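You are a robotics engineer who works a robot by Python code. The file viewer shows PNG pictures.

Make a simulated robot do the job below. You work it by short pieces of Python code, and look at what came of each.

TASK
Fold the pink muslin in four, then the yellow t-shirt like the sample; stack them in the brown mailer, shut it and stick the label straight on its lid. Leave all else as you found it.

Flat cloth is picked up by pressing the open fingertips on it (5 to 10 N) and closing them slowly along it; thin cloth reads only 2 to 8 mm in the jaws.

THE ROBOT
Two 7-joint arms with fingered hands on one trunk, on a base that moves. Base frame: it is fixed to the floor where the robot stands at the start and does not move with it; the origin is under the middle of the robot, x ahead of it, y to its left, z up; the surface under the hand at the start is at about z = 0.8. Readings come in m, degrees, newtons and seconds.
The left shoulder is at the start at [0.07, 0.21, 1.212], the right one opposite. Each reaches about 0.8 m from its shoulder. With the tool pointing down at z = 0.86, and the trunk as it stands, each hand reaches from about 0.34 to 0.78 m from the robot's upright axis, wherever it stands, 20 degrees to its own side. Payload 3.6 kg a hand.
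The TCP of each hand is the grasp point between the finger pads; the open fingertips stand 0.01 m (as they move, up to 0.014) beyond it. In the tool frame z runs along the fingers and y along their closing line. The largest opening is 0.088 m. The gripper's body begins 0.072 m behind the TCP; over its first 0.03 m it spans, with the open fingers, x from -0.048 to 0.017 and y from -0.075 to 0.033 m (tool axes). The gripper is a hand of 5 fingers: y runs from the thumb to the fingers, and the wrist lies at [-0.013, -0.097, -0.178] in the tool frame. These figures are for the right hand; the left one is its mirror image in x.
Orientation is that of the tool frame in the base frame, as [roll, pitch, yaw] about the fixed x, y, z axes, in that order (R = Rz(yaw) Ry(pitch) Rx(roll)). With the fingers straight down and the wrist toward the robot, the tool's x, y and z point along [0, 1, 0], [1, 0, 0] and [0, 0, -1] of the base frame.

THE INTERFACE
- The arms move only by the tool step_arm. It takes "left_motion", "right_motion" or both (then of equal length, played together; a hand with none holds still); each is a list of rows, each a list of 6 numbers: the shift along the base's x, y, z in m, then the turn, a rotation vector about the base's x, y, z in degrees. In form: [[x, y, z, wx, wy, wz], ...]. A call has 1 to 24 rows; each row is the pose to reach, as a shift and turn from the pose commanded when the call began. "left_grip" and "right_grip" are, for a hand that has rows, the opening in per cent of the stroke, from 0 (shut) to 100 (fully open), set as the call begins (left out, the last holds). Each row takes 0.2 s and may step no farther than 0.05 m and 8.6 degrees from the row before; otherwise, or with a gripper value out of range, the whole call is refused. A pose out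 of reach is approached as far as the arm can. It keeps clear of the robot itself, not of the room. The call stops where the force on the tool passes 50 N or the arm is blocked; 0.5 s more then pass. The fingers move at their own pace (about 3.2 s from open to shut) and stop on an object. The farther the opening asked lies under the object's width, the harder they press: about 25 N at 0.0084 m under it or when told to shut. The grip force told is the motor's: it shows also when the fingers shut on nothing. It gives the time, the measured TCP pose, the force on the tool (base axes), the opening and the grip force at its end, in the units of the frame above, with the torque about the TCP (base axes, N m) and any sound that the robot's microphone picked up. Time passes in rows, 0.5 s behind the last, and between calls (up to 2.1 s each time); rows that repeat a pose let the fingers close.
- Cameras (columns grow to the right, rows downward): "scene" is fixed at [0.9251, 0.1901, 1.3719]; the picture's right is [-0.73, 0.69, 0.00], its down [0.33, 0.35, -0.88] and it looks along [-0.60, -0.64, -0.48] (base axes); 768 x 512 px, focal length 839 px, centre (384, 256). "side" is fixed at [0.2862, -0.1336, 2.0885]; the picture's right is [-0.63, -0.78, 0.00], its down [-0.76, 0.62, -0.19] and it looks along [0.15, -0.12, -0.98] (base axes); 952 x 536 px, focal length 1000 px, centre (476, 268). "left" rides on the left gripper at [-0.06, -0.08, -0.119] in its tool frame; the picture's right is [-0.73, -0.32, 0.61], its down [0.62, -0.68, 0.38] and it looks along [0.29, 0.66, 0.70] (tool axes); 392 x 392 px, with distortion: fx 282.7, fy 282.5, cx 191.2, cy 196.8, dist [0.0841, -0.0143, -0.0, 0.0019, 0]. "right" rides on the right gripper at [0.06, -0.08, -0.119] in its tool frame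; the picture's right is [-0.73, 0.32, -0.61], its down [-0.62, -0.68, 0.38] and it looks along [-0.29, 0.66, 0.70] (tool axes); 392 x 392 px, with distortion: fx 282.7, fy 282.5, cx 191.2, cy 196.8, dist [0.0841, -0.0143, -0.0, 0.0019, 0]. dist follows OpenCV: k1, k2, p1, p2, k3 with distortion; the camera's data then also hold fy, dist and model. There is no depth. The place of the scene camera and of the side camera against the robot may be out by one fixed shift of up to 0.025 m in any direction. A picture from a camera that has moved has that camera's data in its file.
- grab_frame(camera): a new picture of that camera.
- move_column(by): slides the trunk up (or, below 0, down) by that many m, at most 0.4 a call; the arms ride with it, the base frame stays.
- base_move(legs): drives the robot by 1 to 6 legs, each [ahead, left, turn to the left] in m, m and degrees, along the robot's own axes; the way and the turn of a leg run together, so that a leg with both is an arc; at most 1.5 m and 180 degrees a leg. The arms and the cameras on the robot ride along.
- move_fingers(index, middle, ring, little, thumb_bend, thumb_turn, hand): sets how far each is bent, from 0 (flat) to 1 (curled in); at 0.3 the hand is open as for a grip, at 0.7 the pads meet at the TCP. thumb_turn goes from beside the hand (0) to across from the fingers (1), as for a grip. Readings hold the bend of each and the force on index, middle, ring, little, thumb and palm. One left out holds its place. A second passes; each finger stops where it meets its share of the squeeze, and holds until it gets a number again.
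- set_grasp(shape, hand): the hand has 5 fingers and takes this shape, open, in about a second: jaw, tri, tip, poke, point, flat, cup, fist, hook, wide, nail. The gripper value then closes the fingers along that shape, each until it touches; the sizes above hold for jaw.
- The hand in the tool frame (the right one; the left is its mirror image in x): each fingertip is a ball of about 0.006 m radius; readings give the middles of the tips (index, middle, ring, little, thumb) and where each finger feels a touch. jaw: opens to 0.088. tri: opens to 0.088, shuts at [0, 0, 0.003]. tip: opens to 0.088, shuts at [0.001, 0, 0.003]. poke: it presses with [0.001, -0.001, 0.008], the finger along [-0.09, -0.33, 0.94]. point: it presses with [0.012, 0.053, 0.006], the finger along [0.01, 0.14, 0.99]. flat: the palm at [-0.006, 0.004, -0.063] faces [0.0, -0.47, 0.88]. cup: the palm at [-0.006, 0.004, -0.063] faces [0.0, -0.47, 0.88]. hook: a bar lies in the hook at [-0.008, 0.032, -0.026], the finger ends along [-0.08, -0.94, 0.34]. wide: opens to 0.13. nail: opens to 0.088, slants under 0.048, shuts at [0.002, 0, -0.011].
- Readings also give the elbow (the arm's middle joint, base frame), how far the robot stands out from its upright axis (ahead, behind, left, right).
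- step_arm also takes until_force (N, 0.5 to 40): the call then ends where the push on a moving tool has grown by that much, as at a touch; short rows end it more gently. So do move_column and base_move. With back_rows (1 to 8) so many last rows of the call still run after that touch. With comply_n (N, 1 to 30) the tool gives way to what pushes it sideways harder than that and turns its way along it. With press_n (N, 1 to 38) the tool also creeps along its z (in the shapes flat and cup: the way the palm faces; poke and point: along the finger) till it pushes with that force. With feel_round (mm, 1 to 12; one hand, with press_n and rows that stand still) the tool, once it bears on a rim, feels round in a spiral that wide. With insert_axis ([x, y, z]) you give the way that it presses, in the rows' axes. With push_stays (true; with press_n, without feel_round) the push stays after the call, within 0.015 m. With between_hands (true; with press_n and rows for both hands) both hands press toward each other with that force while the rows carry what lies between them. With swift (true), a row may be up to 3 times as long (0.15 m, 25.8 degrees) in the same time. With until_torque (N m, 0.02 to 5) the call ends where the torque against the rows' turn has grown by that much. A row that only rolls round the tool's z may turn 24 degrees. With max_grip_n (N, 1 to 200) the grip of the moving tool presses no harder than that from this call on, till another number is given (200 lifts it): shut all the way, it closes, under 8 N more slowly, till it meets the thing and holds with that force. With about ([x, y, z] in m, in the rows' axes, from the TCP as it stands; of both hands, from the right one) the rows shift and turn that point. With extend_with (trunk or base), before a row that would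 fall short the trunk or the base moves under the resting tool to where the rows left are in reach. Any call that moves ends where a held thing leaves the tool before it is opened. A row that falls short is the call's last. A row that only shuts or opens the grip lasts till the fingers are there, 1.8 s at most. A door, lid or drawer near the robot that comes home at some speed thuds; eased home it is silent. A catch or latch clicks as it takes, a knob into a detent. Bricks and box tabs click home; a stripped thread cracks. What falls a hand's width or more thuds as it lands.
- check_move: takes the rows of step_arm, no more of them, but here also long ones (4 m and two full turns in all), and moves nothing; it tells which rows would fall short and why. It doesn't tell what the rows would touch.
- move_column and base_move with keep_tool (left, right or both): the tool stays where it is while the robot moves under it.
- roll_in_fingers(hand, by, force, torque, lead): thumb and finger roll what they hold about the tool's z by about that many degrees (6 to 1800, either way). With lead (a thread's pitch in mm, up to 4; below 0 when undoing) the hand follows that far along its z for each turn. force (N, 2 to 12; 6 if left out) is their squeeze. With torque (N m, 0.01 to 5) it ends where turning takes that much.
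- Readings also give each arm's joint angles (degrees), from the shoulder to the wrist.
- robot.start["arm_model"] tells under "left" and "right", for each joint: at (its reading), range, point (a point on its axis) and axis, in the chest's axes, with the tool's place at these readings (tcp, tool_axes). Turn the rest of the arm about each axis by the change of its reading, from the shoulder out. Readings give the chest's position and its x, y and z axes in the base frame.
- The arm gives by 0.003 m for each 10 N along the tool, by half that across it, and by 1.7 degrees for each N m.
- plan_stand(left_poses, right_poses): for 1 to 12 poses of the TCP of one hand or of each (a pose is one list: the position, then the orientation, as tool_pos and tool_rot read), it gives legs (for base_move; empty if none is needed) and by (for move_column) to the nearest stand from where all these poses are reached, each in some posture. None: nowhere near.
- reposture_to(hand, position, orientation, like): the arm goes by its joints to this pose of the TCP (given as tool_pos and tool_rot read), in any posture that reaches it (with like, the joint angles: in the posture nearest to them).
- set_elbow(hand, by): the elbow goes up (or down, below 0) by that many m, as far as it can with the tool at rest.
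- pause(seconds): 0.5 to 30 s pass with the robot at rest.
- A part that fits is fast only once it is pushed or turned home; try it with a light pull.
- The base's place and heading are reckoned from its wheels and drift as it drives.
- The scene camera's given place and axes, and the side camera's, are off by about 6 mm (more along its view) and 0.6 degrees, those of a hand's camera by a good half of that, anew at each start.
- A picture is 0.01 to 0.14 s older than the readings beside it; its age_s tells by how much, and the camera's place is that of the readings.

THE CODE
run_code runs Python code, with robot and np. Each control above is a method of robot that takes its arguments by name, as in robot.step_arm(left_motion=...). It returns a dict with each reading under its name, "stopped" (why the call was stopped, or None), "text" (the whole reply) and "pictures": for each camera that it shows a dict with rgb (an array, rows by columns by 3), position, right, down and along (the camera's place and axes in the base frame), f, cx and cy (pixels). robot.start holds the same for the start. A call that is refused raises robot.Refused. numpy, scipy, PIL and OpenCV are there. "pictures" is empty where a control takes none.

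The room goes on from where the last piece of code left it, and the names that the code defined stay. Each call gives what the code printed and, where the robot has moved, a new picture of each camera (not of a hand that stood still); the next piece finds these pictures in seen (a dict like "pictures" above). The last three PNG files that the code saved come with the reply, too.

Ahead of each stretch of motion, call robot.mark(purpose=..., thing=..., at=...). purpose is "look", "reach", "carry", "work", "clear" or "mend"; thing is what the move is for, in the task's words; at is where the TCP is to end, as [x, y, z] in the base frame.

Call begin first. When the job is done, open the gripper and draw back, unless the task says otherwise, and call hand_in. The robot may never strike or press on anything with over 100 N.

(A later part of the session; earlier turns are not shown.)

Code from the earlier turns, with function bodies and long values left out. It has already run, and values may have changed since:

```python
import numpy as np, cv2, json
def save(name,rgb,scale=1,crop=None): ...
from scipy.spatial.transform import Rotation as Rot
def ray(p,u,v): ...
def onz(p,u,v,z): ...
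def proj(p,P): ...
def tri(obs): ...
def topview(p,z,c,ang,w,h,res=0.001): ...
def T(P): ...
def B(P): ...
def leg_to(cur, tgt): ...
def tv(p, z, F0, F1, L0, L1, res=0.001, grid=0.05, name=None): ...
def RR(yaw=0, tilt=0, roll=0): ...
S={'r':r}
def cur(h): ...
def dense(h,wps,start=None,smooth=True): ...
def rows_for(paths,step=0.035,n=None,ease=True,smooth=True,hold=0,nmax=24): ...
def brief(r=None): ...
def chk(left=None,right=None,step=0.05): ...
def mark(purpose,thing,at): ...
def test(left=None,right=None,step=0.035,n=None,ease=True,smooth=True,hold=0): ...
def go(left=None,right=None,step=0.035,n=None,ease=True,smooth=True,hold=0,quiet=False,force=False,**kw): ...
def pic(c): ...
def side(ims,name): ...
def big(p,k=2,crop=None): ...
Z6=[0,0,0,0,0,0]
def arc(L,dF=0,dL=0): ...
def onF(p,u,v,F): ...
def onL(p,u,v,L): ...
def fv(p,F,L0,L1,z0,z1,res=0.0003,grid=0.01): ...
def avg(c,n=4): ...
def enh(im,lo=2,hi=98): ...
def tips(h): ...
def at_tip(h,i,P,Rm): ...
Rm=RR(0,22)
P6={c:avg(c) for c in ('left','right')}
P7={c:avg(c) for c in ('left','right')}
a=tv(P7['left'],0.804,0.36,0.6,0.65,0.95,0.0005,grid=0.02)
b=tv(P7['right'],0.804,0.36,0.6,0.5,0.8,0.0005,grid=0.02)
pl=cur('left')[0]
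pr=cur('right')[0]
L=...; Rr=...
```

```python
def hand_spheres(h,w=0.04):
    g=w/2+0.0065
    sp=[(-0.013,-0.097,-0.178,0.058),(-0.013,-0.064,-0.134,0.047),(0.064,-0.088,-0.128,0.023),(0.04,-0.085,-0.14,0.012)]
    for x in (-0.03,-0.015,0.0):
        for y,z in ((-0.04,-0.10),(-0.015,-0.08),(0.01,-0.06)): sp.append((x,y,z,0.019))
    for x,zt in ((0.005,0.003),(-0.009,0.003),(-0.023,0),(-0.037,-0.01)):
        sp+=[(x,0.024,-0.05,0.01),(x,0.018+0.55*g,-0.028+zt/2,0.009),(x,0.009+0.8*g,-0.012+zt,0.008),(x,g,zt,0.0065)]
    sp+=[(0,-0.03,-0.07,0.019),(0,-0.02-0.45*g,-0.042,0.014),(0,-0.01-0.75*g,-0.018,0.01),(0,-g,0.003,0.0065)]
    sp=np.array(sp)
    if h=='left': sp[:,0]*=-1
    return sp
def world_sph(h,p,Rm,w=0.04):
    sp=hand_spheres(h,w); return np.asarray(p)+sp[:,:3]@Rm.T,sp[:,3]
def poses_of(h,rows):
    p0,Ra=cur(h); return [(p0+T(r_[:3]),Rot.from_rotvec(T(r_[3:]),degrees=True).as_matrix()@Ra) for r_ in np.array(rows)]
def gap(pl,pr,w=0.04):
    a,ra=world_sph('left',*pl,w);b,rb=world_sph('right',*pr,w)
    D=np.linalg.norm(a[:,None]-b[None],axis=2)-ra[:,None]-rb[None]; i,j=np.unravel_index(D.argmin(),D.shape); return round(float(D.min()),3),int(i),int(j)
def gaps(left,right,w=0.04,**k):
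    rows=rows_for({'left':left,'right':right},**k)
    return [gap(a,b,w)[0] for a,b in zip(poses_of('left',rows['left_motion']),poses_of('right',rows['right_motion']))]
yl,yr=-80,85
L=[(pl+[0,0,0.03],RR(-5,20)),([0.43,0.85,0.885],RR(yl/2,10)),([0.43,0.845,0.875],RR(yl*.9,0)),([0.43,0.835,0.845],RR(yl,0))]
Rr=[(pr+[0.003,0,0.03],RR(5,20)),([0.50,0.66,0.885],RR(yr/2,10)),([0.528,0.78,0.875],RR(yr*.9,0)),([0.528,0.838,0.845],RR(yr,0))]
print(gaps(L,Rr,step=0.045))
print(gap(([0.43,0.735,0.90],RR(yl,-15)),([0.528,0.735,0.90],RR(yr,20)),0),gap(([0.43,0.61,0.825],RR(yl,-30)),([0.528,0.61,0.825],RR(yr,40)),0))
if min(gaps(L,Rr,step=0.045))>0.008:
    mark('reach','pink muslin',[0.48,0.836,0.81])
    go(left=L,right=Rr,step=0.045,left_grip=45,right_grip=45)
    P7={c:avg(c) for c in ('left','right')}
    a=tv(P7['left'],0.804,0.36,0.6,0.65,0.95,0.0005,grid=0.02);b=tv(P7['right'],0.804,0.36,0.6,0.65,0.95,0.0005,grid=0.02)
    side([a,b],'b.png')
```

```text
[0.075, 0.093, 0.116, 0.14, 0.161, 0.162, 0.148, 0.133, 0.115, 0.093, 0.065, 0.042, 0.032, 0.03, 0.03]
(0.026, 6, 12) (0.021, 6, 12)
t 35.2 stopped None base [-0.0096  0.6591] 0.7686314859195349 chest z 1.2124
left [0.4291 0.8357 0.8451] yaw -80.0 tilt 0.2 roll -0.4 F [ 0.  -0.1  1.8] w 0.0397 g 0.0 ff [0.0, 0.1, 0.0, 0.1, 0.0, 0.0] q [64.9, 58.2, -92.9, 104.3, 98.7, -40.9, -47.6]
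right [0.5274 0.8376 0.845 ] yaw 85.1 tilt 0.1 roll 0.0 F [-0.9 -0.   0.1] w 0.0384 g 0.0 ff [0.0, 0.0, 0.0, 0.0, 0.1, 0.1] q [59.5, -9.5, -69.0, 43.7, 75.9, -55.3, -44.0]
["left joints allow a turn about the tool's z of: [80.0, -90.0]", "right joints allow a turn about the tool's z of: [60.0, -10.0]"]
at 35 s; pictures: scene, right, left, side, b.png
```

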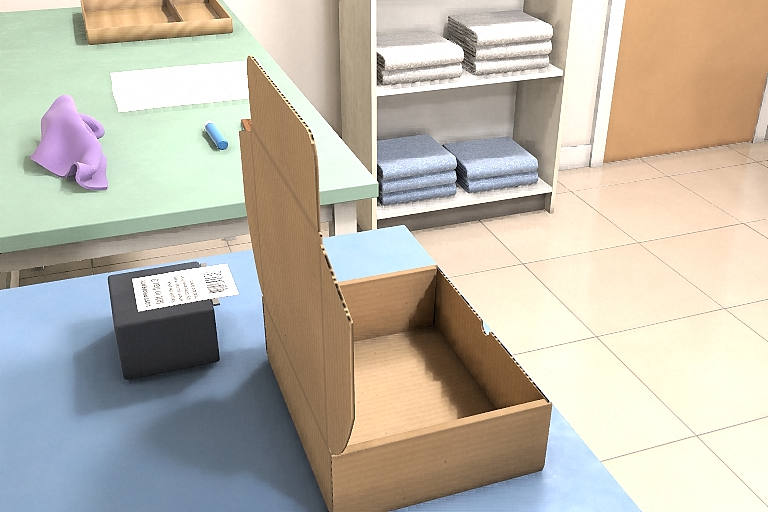

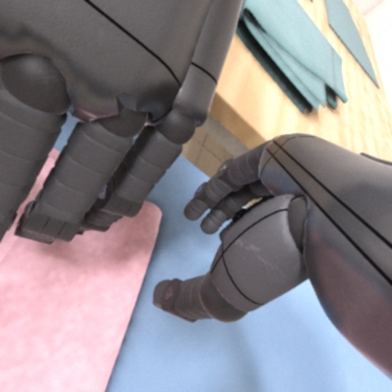

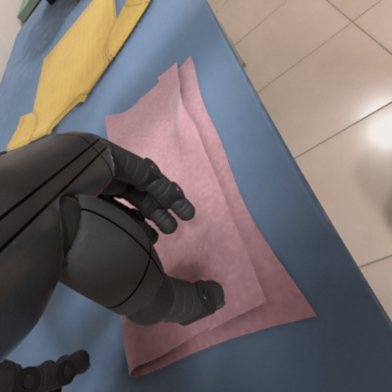

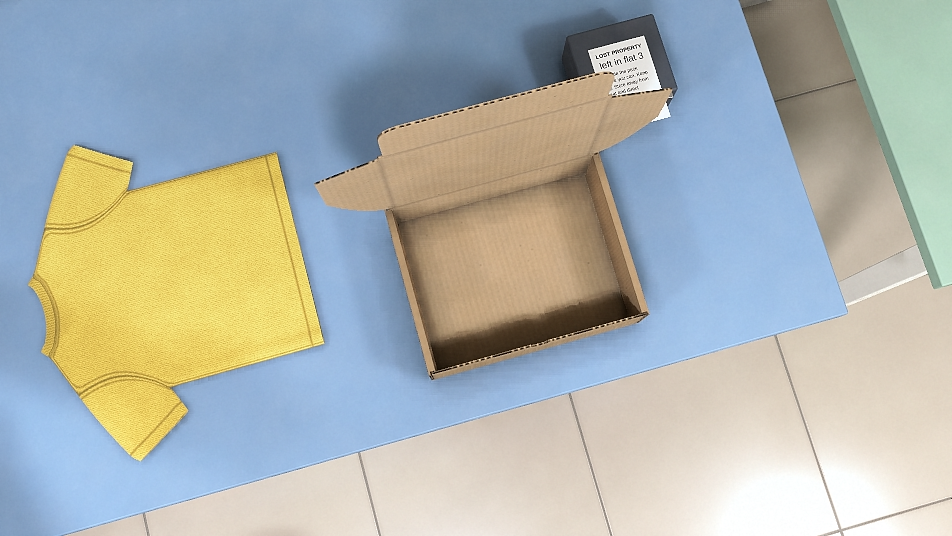

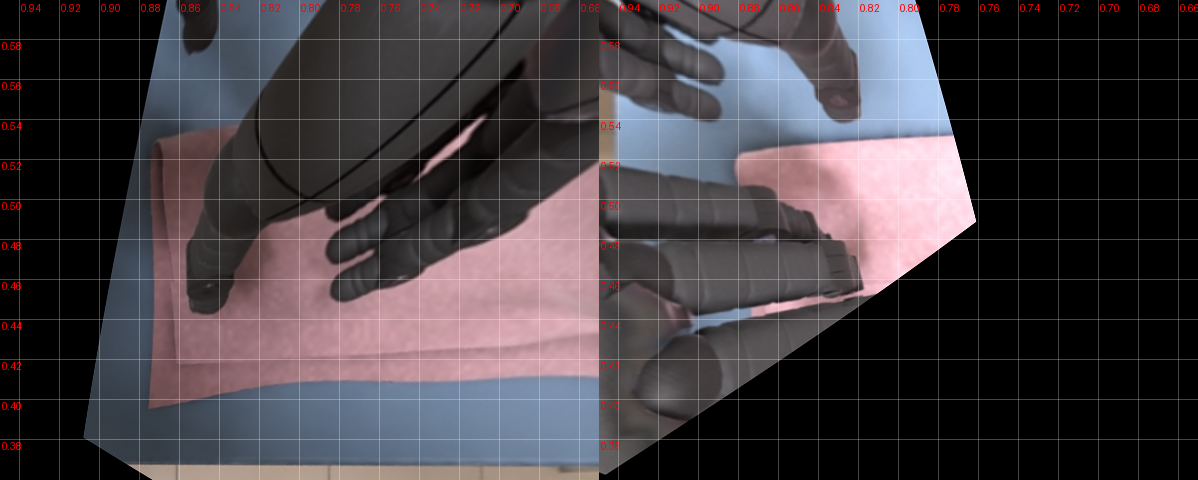

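```python
L=[([0.426,0.830,0.825],RR(-80)),([0.426,0.830,0.8125],RR(-80))]; Rr=[([0.512,0.838,0.825],RR(85)),([0.511,0.838,0.8125],RR(85))]
print(gaps(L,Rr,n=4))
go(left=L,right=Rr,n=4)
def pinch(hands,shift,N=7,w0=45,nclose=9,quiet=False):
    S['r']=robot.step_arm(**{h+'_motion':[Z6]*3 for h in hands},press_n=N)
    if not quiet: brief()
    k=max(1,nclose-2)
    kw={h+'_motion':[list(B(np.array(shift[h] if isinstance(shift,dict) else shift,float)*min(1,(i+1)/k)))+[0,0,0] for i in range(nclose)] for h in hands}
    S['r']=robot.step_arm(**kw,**{h+'_grip':0 for h in hands},press_n=N); brief()
mark('work','pink muslin',[0.47,0.82,0.81])
pinch(('left','right'),[0,-0.012,0])
P7={c:pic(c) for c in ('left','right')}
side([big(P7['left']),big(P7['right'])],'a.png')
```

```text
[0.025, 0.019, 0.017, 0.017]
t 36.5 stopped None base [-0.0096  0.6591] 0.7686314859195349 chest z 1.2124
left [0.4262 0.8303 0.8121] yaw -80.0 tilt -0.4 roll 0.4 F [ 0.  -0.1  1.1] w 0.0397 g 0.0 ff [0.0, 0.1, 0.0, 0.1, 0.0, 0.1] q [61.8, 55.7, -94.4, 101.5, 95.9, -37.2, -48.0]
right [0.5106 0.8381 0.8126] yaw 85.1 tilt 0.1 roll 0.2 F [-0.3 -0.3  1. ] w 0.0384 g 0.0 ff [0.1, 0.0, 0.1, 0.0, 0.0, 0.0] q [58.8, -8.3, -77.8, 44.3, 81.6, -49.1, -43.2]
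["left joints allow a turn about the tool's z of: [80.0, -10.0]", "right joints allow a turn about the tool's z of: [60.0, -10.0]"]
t 37.7 stopped None base [-0.0095  0.6591] 0.7686314859195349 chest z 1.2125
left [0.4264 0.8301 0.8112] yaw -80.0 tilt -0.3 roll 0.4 F [0.6 0.1 5.2] w 0.0397 g 0.1 ff [0.0, 0.0, 0.1, 0.0, 0.0, 0.0] q [61.6, 55.5, -94.3, 101.1, 96.2, -37.1, -48.6]
right [0.5106 0.8382 0.8108] yaw 85.0 tilt 0.1 roll 0.1 F [ 0.4 -0.1  5.2] w 0.0387 g 0.1 ff [0.0, 0.0, 0.1, 0.1, 0.1, 0.1] q [58.6, -8.8, -77.6, 43.3, 81.8, -49.0, -44.1]
["left joints allow a turn about the tool's z of: [80.0, -10.0]", "right joints allow a turn about the tool's z of: [60.0, -10.0]"]
t 40.1 stopped None base [-0.0096  0.6591] 0.7686314859195349 chest z 1.2125
left [0.4267 0.8177 0.8116] yaw -80.1 tilt -0.3 roll 0.6 F [1.6 0.6 4.7] w 0.0 g 25.1 ff [0.1, 0.0, 0.0, 0.1, 0.1, 0.1] q [61.9, 54.0, -94.6, 101.4, 93.9, -36.8, -45.6]
right [0.5108 0.8266 0.8119] yaw 85.0 tilt 0.3 roll 0.1 F [-1.5 -0.4  8.6] w 0.0 g 25.3 ff [0.1, 0.0, 0.0, 0.0, 0.0, 0.0] q [58.3, -6.0, -77.5, 46.9, 81.3, -49.3, -43.0]
["left joints allow a turn about the tool's z of: [80.0, -10.0]", "right joints allow a turn about the tool's z of: [60.0, -10.0]"]
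at 40 s; pictures: scene, right, left, side, a.png
```

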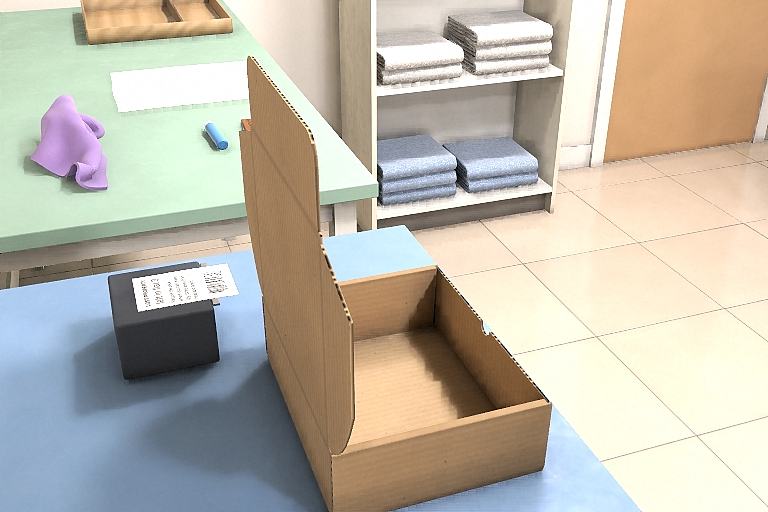

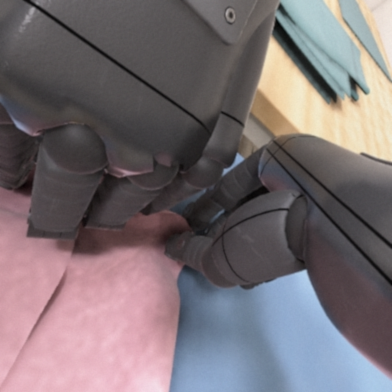

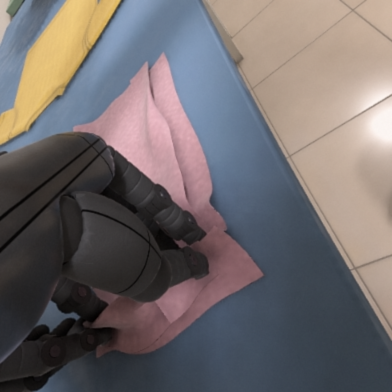

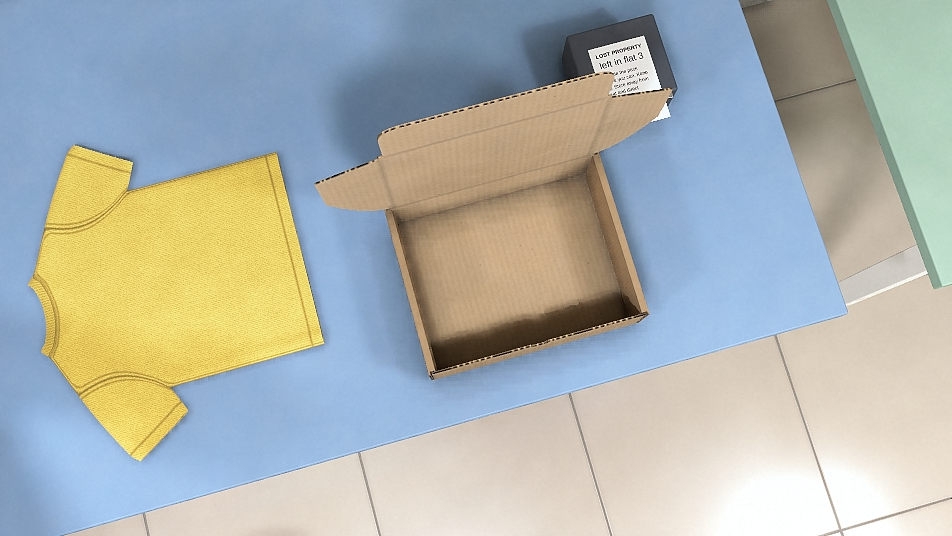

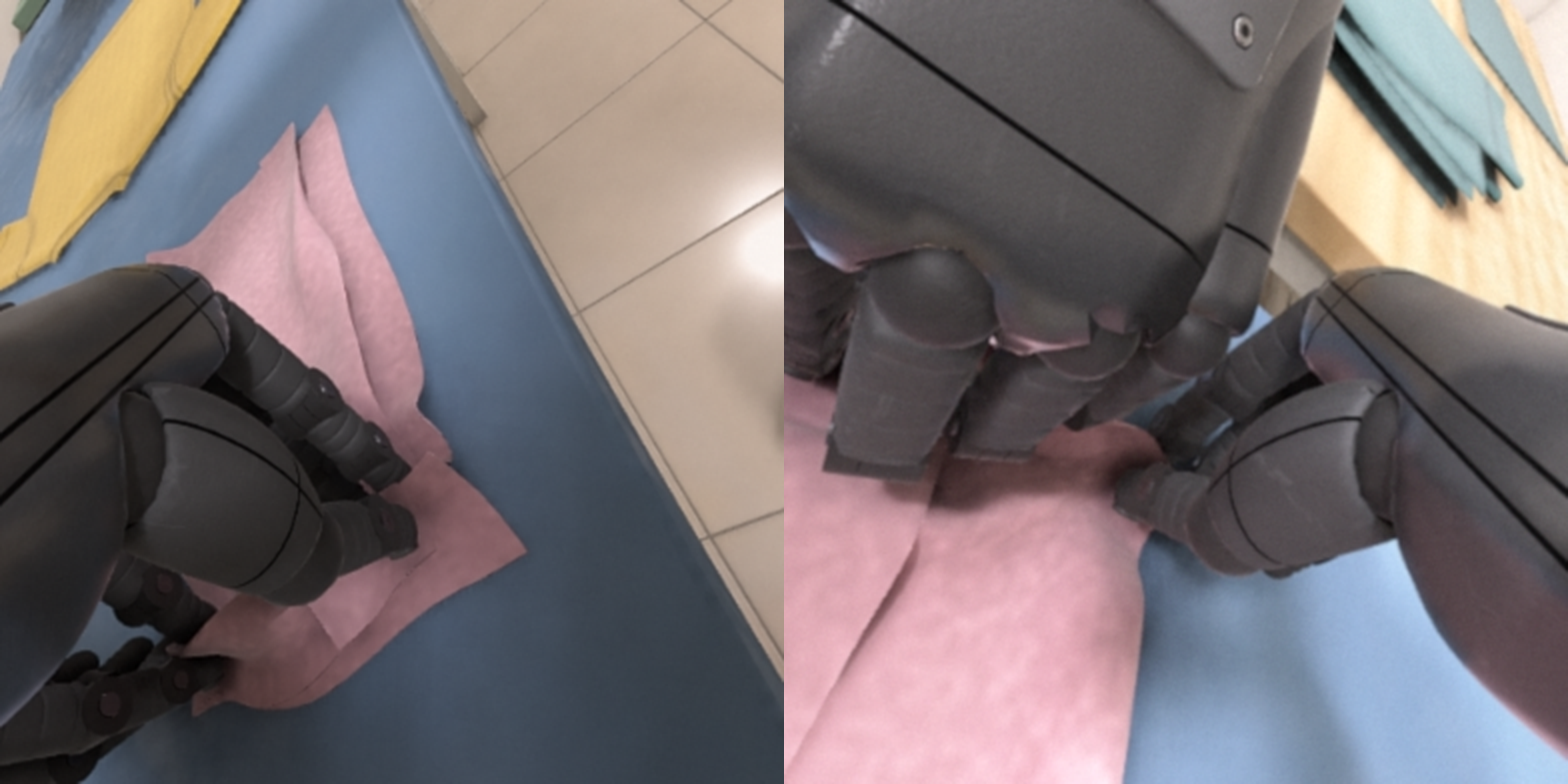

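```python
mark('work','pink muslin',[0.48,0.605,0.825])
L=[([0.427,0.806,0.845],RR(-80,-3)),([0.429,0.783,0.876],RR(-80,-7))]; Rr=[([0.512,0.813,0.845],RR(85,4)),([0.514,0.788,0.876],RR(85,9))]
print(gaps(L,Rr,w=0,step=0.018))
go(left=L,right=Rr,step=0.018)
P7={c:pic(c) for c in ('left','right')}
side([big(P7['left']),big(P7['right'])],'a.png')
```

```text
[0.016, 0.016, 0.017, 0.017, 0.016, 0.016]
t 42.3 stopped None base [-0.0096  0.6591] 0.7686314859195349 chest z 1.2121
left [0.4291 0.783  0.874 ] yaw -80.2 tilt -7.1 roll -0.3 F [1.4 0.1 0.6] w 0.0 g 24.8 ff [0.0, 0.1, 0.1, 0.0, 0.1, 0.0] q [71.5, 49.7, -94.4, 108.8, 85.0, -48.9, -25.2]
right [0.5132 0.7873 0.8725] yaw 85.1 tilt 8.7 roll -0.1 F [-2.1  0.1  0.9] w 0.0 g 25.0 ff [0.0, 0.0, 0.0, 0.0, 0.0, 0.0] q [60.3, 9.5, -76.3, 69.3, 86.2, -47.5, -38.4]
["left joints allow a turn about the tool's z of: [80.0, -70.0]", "right joints allow a turn about the tool's z of: [70.0, -40.0]"]
at 42 s; pictures: scene, right, left, side, a.png
```

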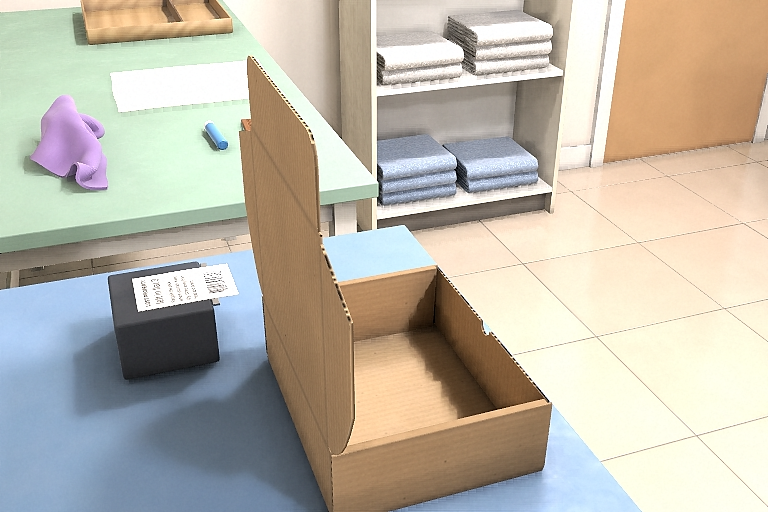

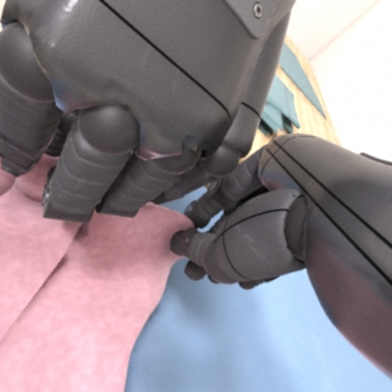

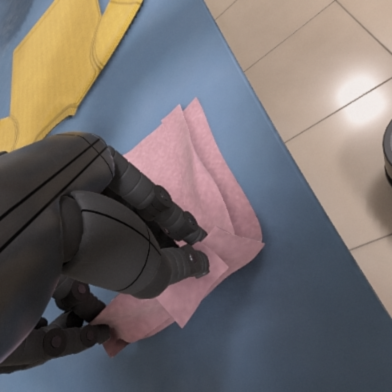

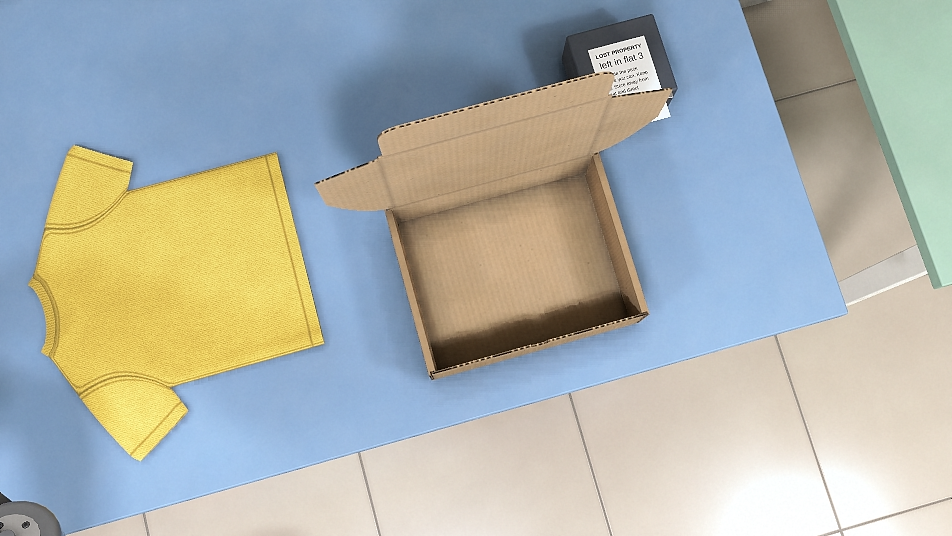

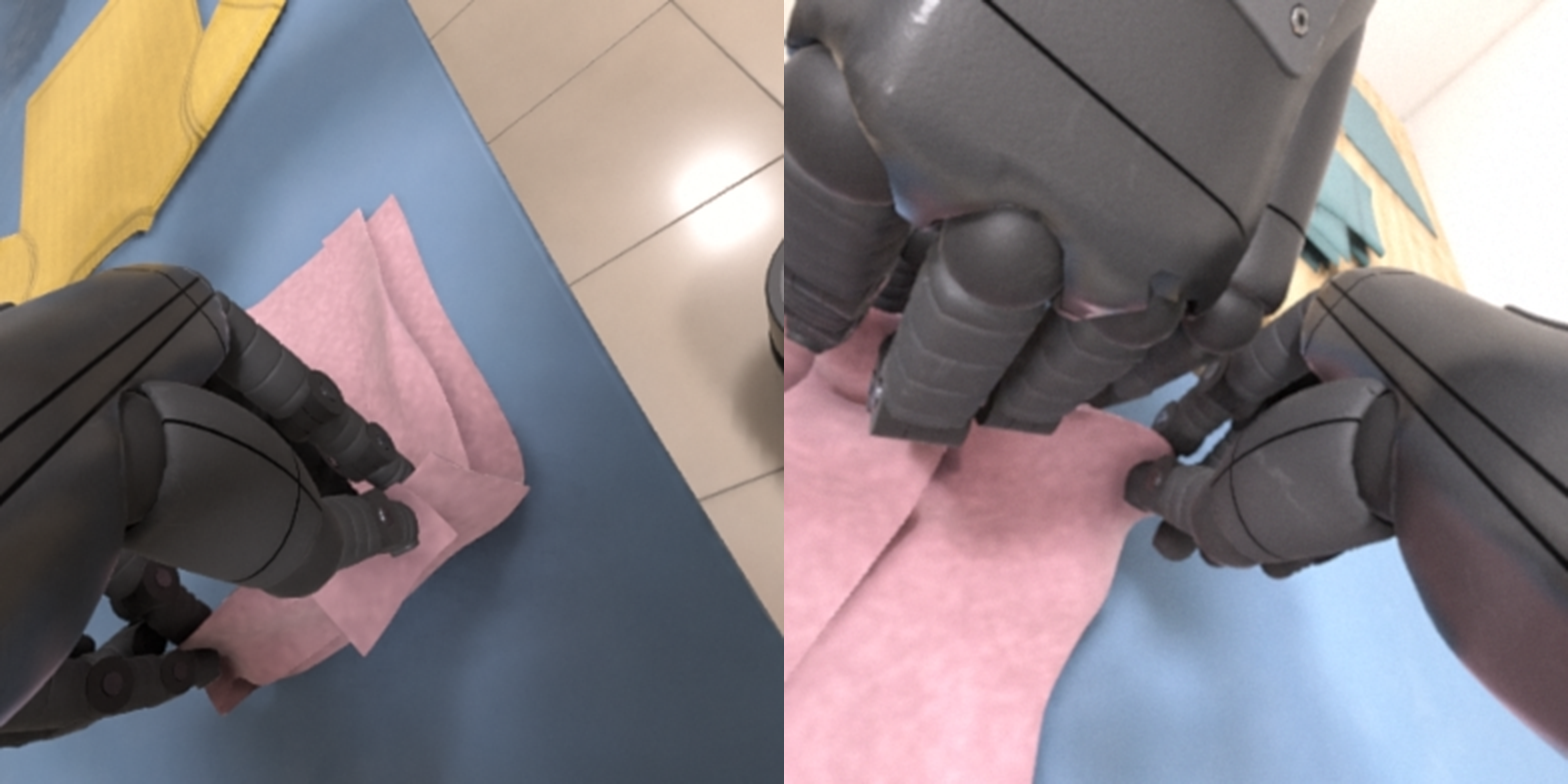

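```python
L=[([0.432,0.735,0.902],RR(-80,-15)),([0.435,0.68,0.890],RR(-80,-25)),([0.438,0.638,0.858],RR(-80,-33))]
Rr=[([0.518,0.738,0.902],RR(85,19)),([0.521,0.683,0.890],RR(85,30)),([0.524,0.640,0.858],RR(85,38))]
print(gaps(L,Rr,w=0,step=0.02))
go(left=L,right=Rr,step=0.02)
P7={c:pic(c) for c in ('left','right')}
side([big(P7['left']),big(P7['right'])],'a.png')
a=tv(P7['left'],0.804,0.36,0.6,0.52,0.82,0.0005,grid=0.02);b=tv(P7['right'],0.804,0.36,0.6,0.52,0.82,0.0005,grid=0.02)
side([a,b],'b.png')
```

```text
[0.015, 0.016, 0.015, 0.015, 0.014, 0.013, 0.012, 0.012, 0.011, 0.011, 0.01]
t 45.3 stopped None base [-0.0096  0.6591] 0.7686314859195349 chest z 1.2121
left [0.4377 0.6363 0.8595] yaw -79.7 tilt -32.9 roll 0.0 F [ 4.4 -0.7  0.9] w 0.0 g 25.2 ff [0.0, 0.1, 0.0, 0.1, 0.0, 0.0] q [77.1, 8.4, -100.9, 83.4, 78.5, -72.0, -2.8]
right [0.5231 0.6389 0.8579] yaw 85.2 tilt 38.0 roll 0.2 F [-6.2  1.3  1.4] w 0.0 g 25.2 ff [0.0, 0.0, 0.1, 0.1, 0.0, 0.0] q [37.5, 26.2, -47.8, 68.1, 120.6, -56.7, -89.0]
["left joints allow a turn about the tool's z of: [50.0, -90.0]", "right joints allow a turn about the tool's z of: [40.0, -40.0]"]
at 45 s; pictures: scene, right, left, side, a.png, b.png
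```

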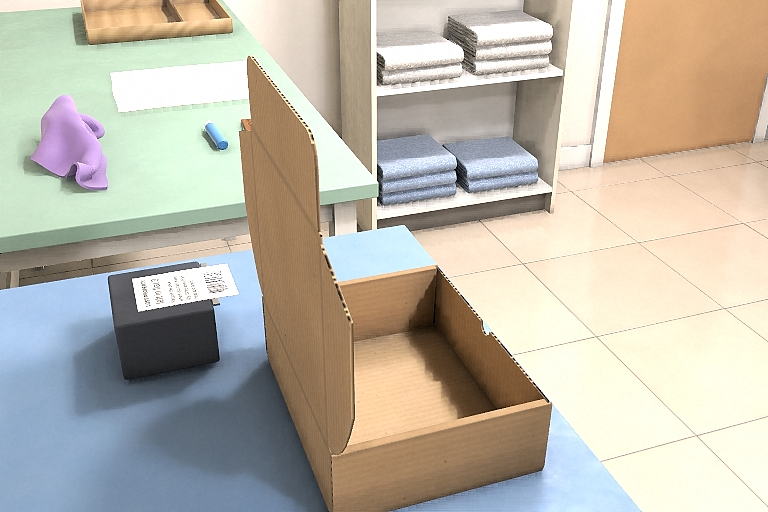

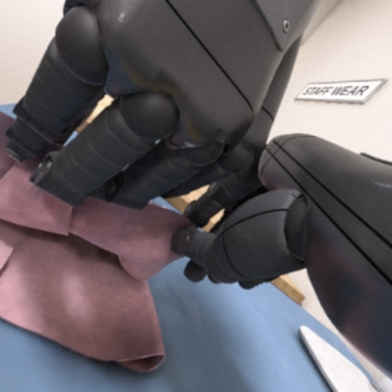

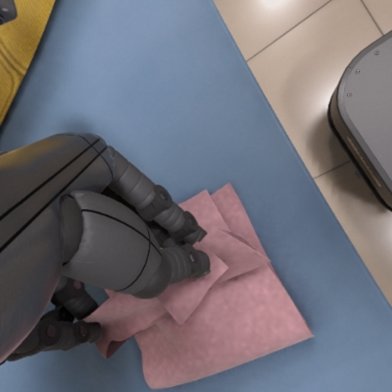

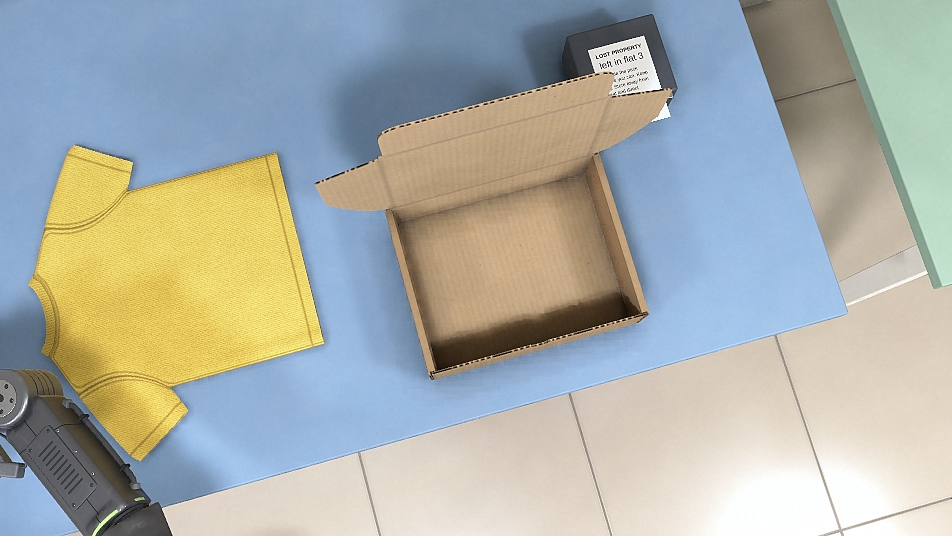

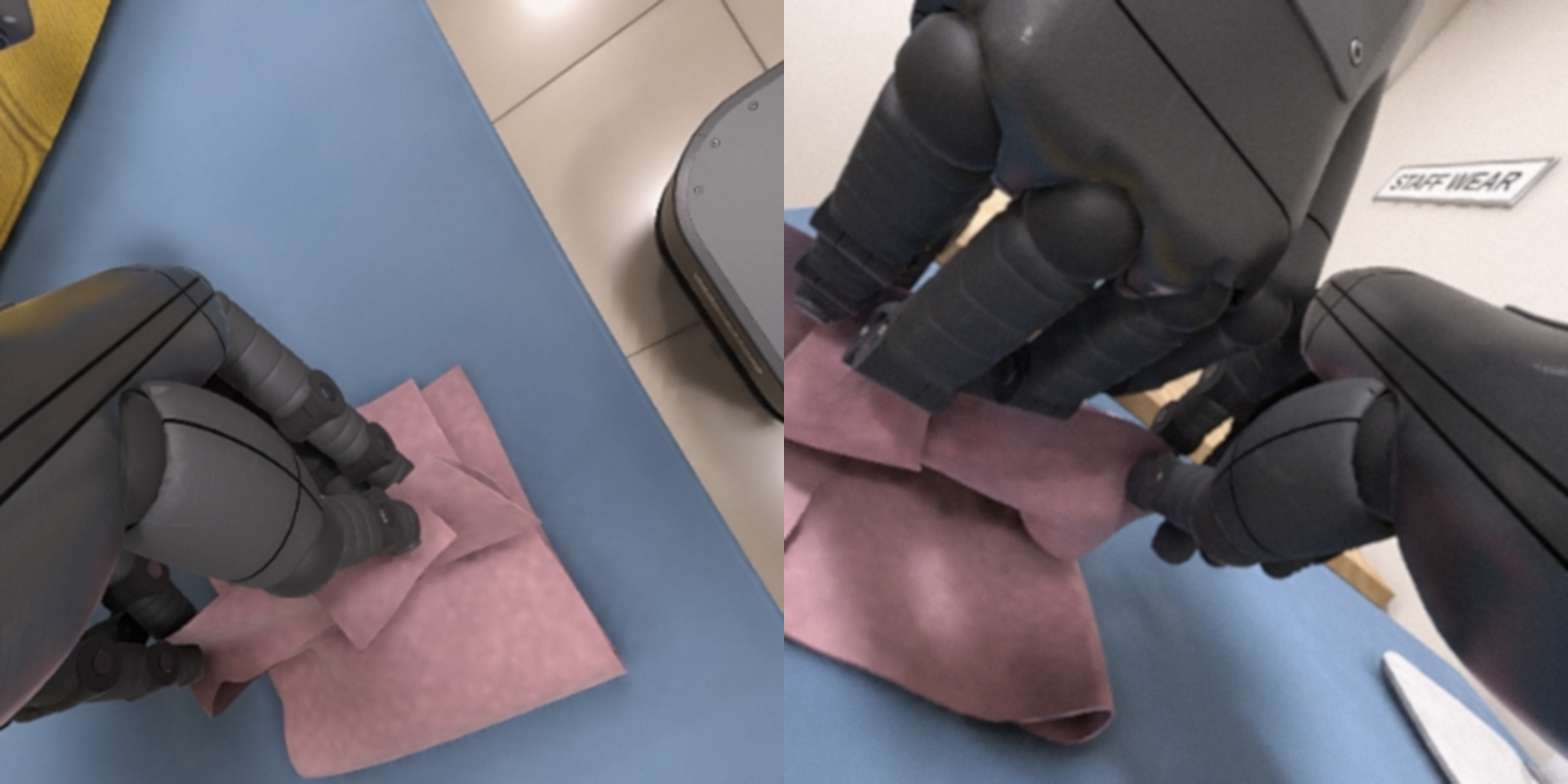

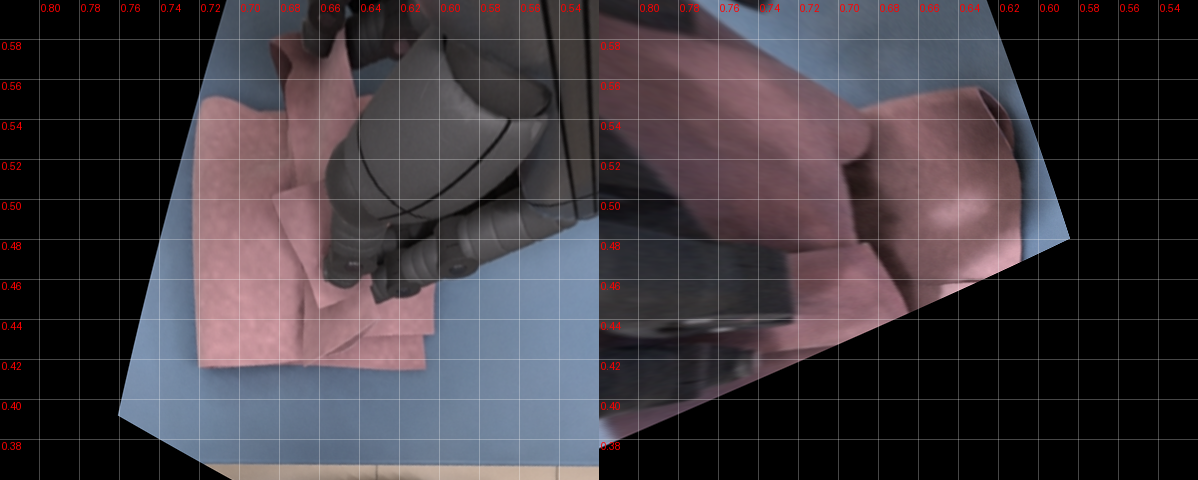

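```python
mark('mend','pink muslin',[0.47,0.832,0.812])
L=[([0.435,0.68,0.888],RR(-80,-25)),([0.433,0.735,0.895],RR(-80,-15)),([0.431,0.795,0.862],RR(-80,-5)),([0.431,0.826,0.830],RR(-80,0)),([0.431,0.828,0.8135],RR(-80,0))]
Rr=[([0.520,0.686,0.888],RR(85,30)),([0.518,0.744,0.895],RR(85,19)),([0.515,0.806,0.862],RR(85,6)),([0.515,0.837,0.830],RR(85,0)),([0.515,0.839,0.8135],RR(85,0))]
print(gaps(L,Rr,w=0,step=0.025))
go(left=L,right=Rr,step=0.025)
P7={c:pic(c) for c in ('left','right')}
side([big(P7['left']),big(P7['right'])],'a.png')
```

```text
[0.01, 0.011, 0.011, 0.012, 0.013, 0.013, 0.014, 0.013, 0.014, 0.014, 0.015, 0.015, 0.015]
t 48.5 stopped None base [-0.0096  0.659 ] 0.7686314859195349 chest z 1.2123
left [0.4316 0.83   0.8146] yaw -80.1 tilt -0.0 roll 0.3 F [4.8 1.2 4.1] w 0.0 g 24.7 ff [0.1, 0.0, 0.0, 0.0, 0.0, 0.1] q [61.6, 55.2, -93.3, 100.3, 97.5, -38.0, -49.7]
right [0.5156 0.8403 0.8145] yaw 84.8 tilt -0.0 roll 0.0 F [-4.7 -1.6  2.9] w 0.0 g 24.1 ff [0.1, 0.1, 0.1, 0.1, 0.1, 0.1] q [62.3, -9.3, -84.8, 41.4, 90.1, -46.1, -44.5]
["left joints allow a turn about the tool's z of: [70.0, -10.0]", "right joints allow a turn about the tool's z of: [10.0, -10.0]"]
at 48 s; pictures: scene, right, left, side, a.png
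```

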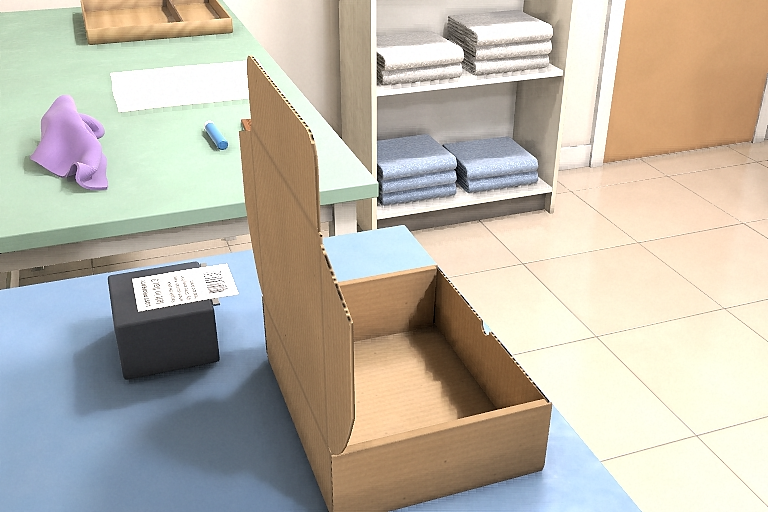

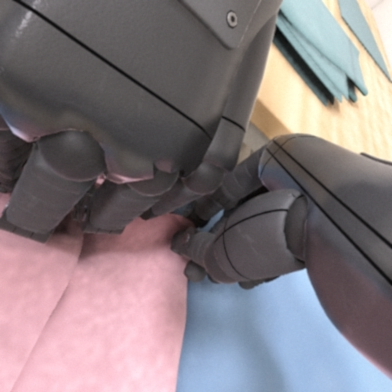

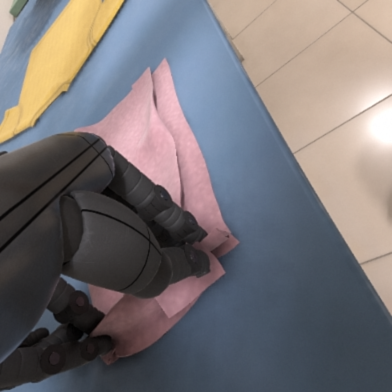

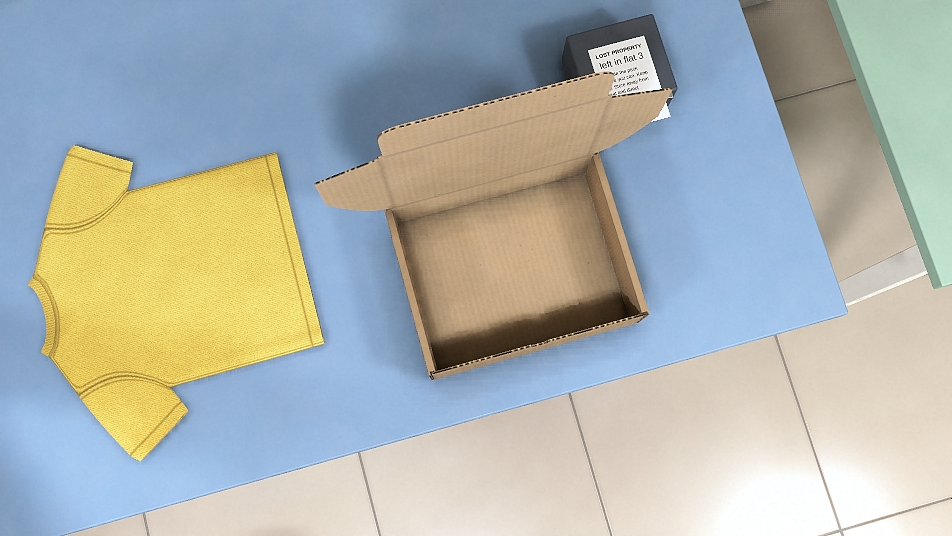

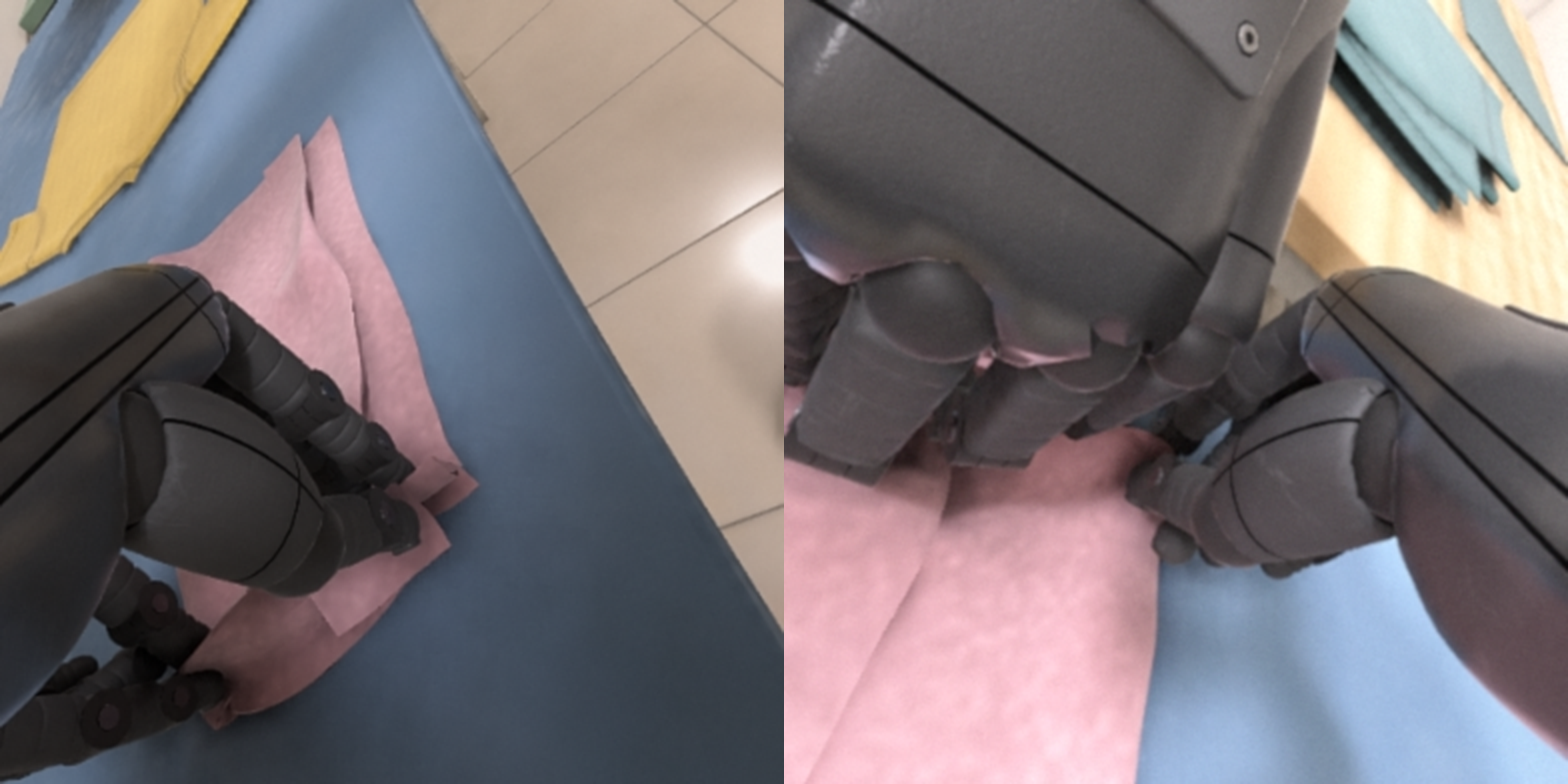

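```python
pl=cur('left')[0];pr=cur('right')[0]
go(left=[(pl+[0,0.016,-0.002],RR(-80))],right=[(pr+[0,0.014,-0.002],RR(85))],n=8,ease=False,left_grip=45,right_grip=45)
pl=cur('left')[0];pr=cur('right')[0]
L=[(pl+[0,0,0.03],RR(-80)),([0.43,0.85,0.89],RR(-65,3)),([0.44,0.85,0.915],RR(-30,5)),([0.47,0.84,0.90],RR(0,0))]
Rr=[(pr+[0.004,-0.002,0.03],RR(85)),([0.52,0.77,0.89],RR(70,3)),([0.50,0.66,0.915],RR(30,5)),([0.485,0.63,0.90],RR(0,0))]
print(gaps(L,Rr,step=0.045),test(left=L,right=Rr,step=0.045)[1:])
if min(gaps(L,Rr,step=0.045))>0.008:
    go(left=L,right=Rr,step=0.045,left_grip=28,right_grip=28)
P8={c:avg(c) for c in ('left','right')}
side([enh(big(P8['left'])),enh(big(P8['right']))],'a.png')
a=tv(P8['left'],0.804,0.36,0.6,0.65,0.95,0.0005,grid=0.02);b=tv(P8['right'],0.804,0.36,0.6,0.52,0.82,0.0005,grid=0.02)
side([a,b],'b.png')
```

```text
t 50.5 stopped None base [-0.0096  0.659 ] 0.7686314859195349 chest z 1.2121
left [0.4306 0.8453 0.8113] yaw -79.7 tilt 0.3 roll -0.3 F [ 0.5 -1.3  2.6] w 0.0397 g 0.1 ff [0.0, 0.1, 0.0, 0.0, 0.0, 0.0] q [60.4, 56.8, -92.2, 99.2, 100.5, -38.7, -53.6]
right [0.517  0.8545 0.8114] yaw 85.2 tilt -0.1 roll 0.1 F [ 0.  -0.5  0.8] w 0.0403 g 0.1 ff [0.0, 0.0, 0.1, 0.0, 0.0, 0.0] q [62.0, -14.4, -83.2, 33.2, 91.5, -46.8, -49.3]
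["left joints allow a turn about the tool's z of: [80.0, -20.0]", "right joints allow a turn about the tool's z of: [10.0, 0.0]"]
[0.02, 0.022, 0.023, 0.04, 0.064, 0.088, 0.105, 0.121, 0.136, 0.134, 0.111, 0.085, 0.063, 0.046, 0.037] (True, ['every row is in reach'])
t 54.9 stopped None base [-0.0096  0.6591] 0.7686314859195349 chest z 1.2126
left [0.4698 0.8404 0.8988] yaw -0.2 tilt -0.3 roll 0.0 F [ 0.  -0.5  0.9] w 0.0262 g 0.0 ff [0.0, 0.0, 0.0, 0.1, 0.0, 0.0] q [60.5, 54.8, -82.8, 122.4, 31.2, -71.9, 74.1]
right [0.4848 0.6301 0.9003] yaw -0.0 tilt 0.1 roll -0.2 F [-0.1 -0.1  0.6] w 0.0243 g 0.0 ff [0.0, 0.1, 0.1, 0.1, 0.0, 0.0] q [73.9, 28.6, -97.2, 111.7, 33.4, -81.2, 91.9]
["left joints allow a turn about the tool's z of: [170.0, -10.0]", "right joints allow a turn about the tool's z of: [100.0, -60.0]"]
at 55 s; pictures: scene, right, left, side, a.png, b.png
```

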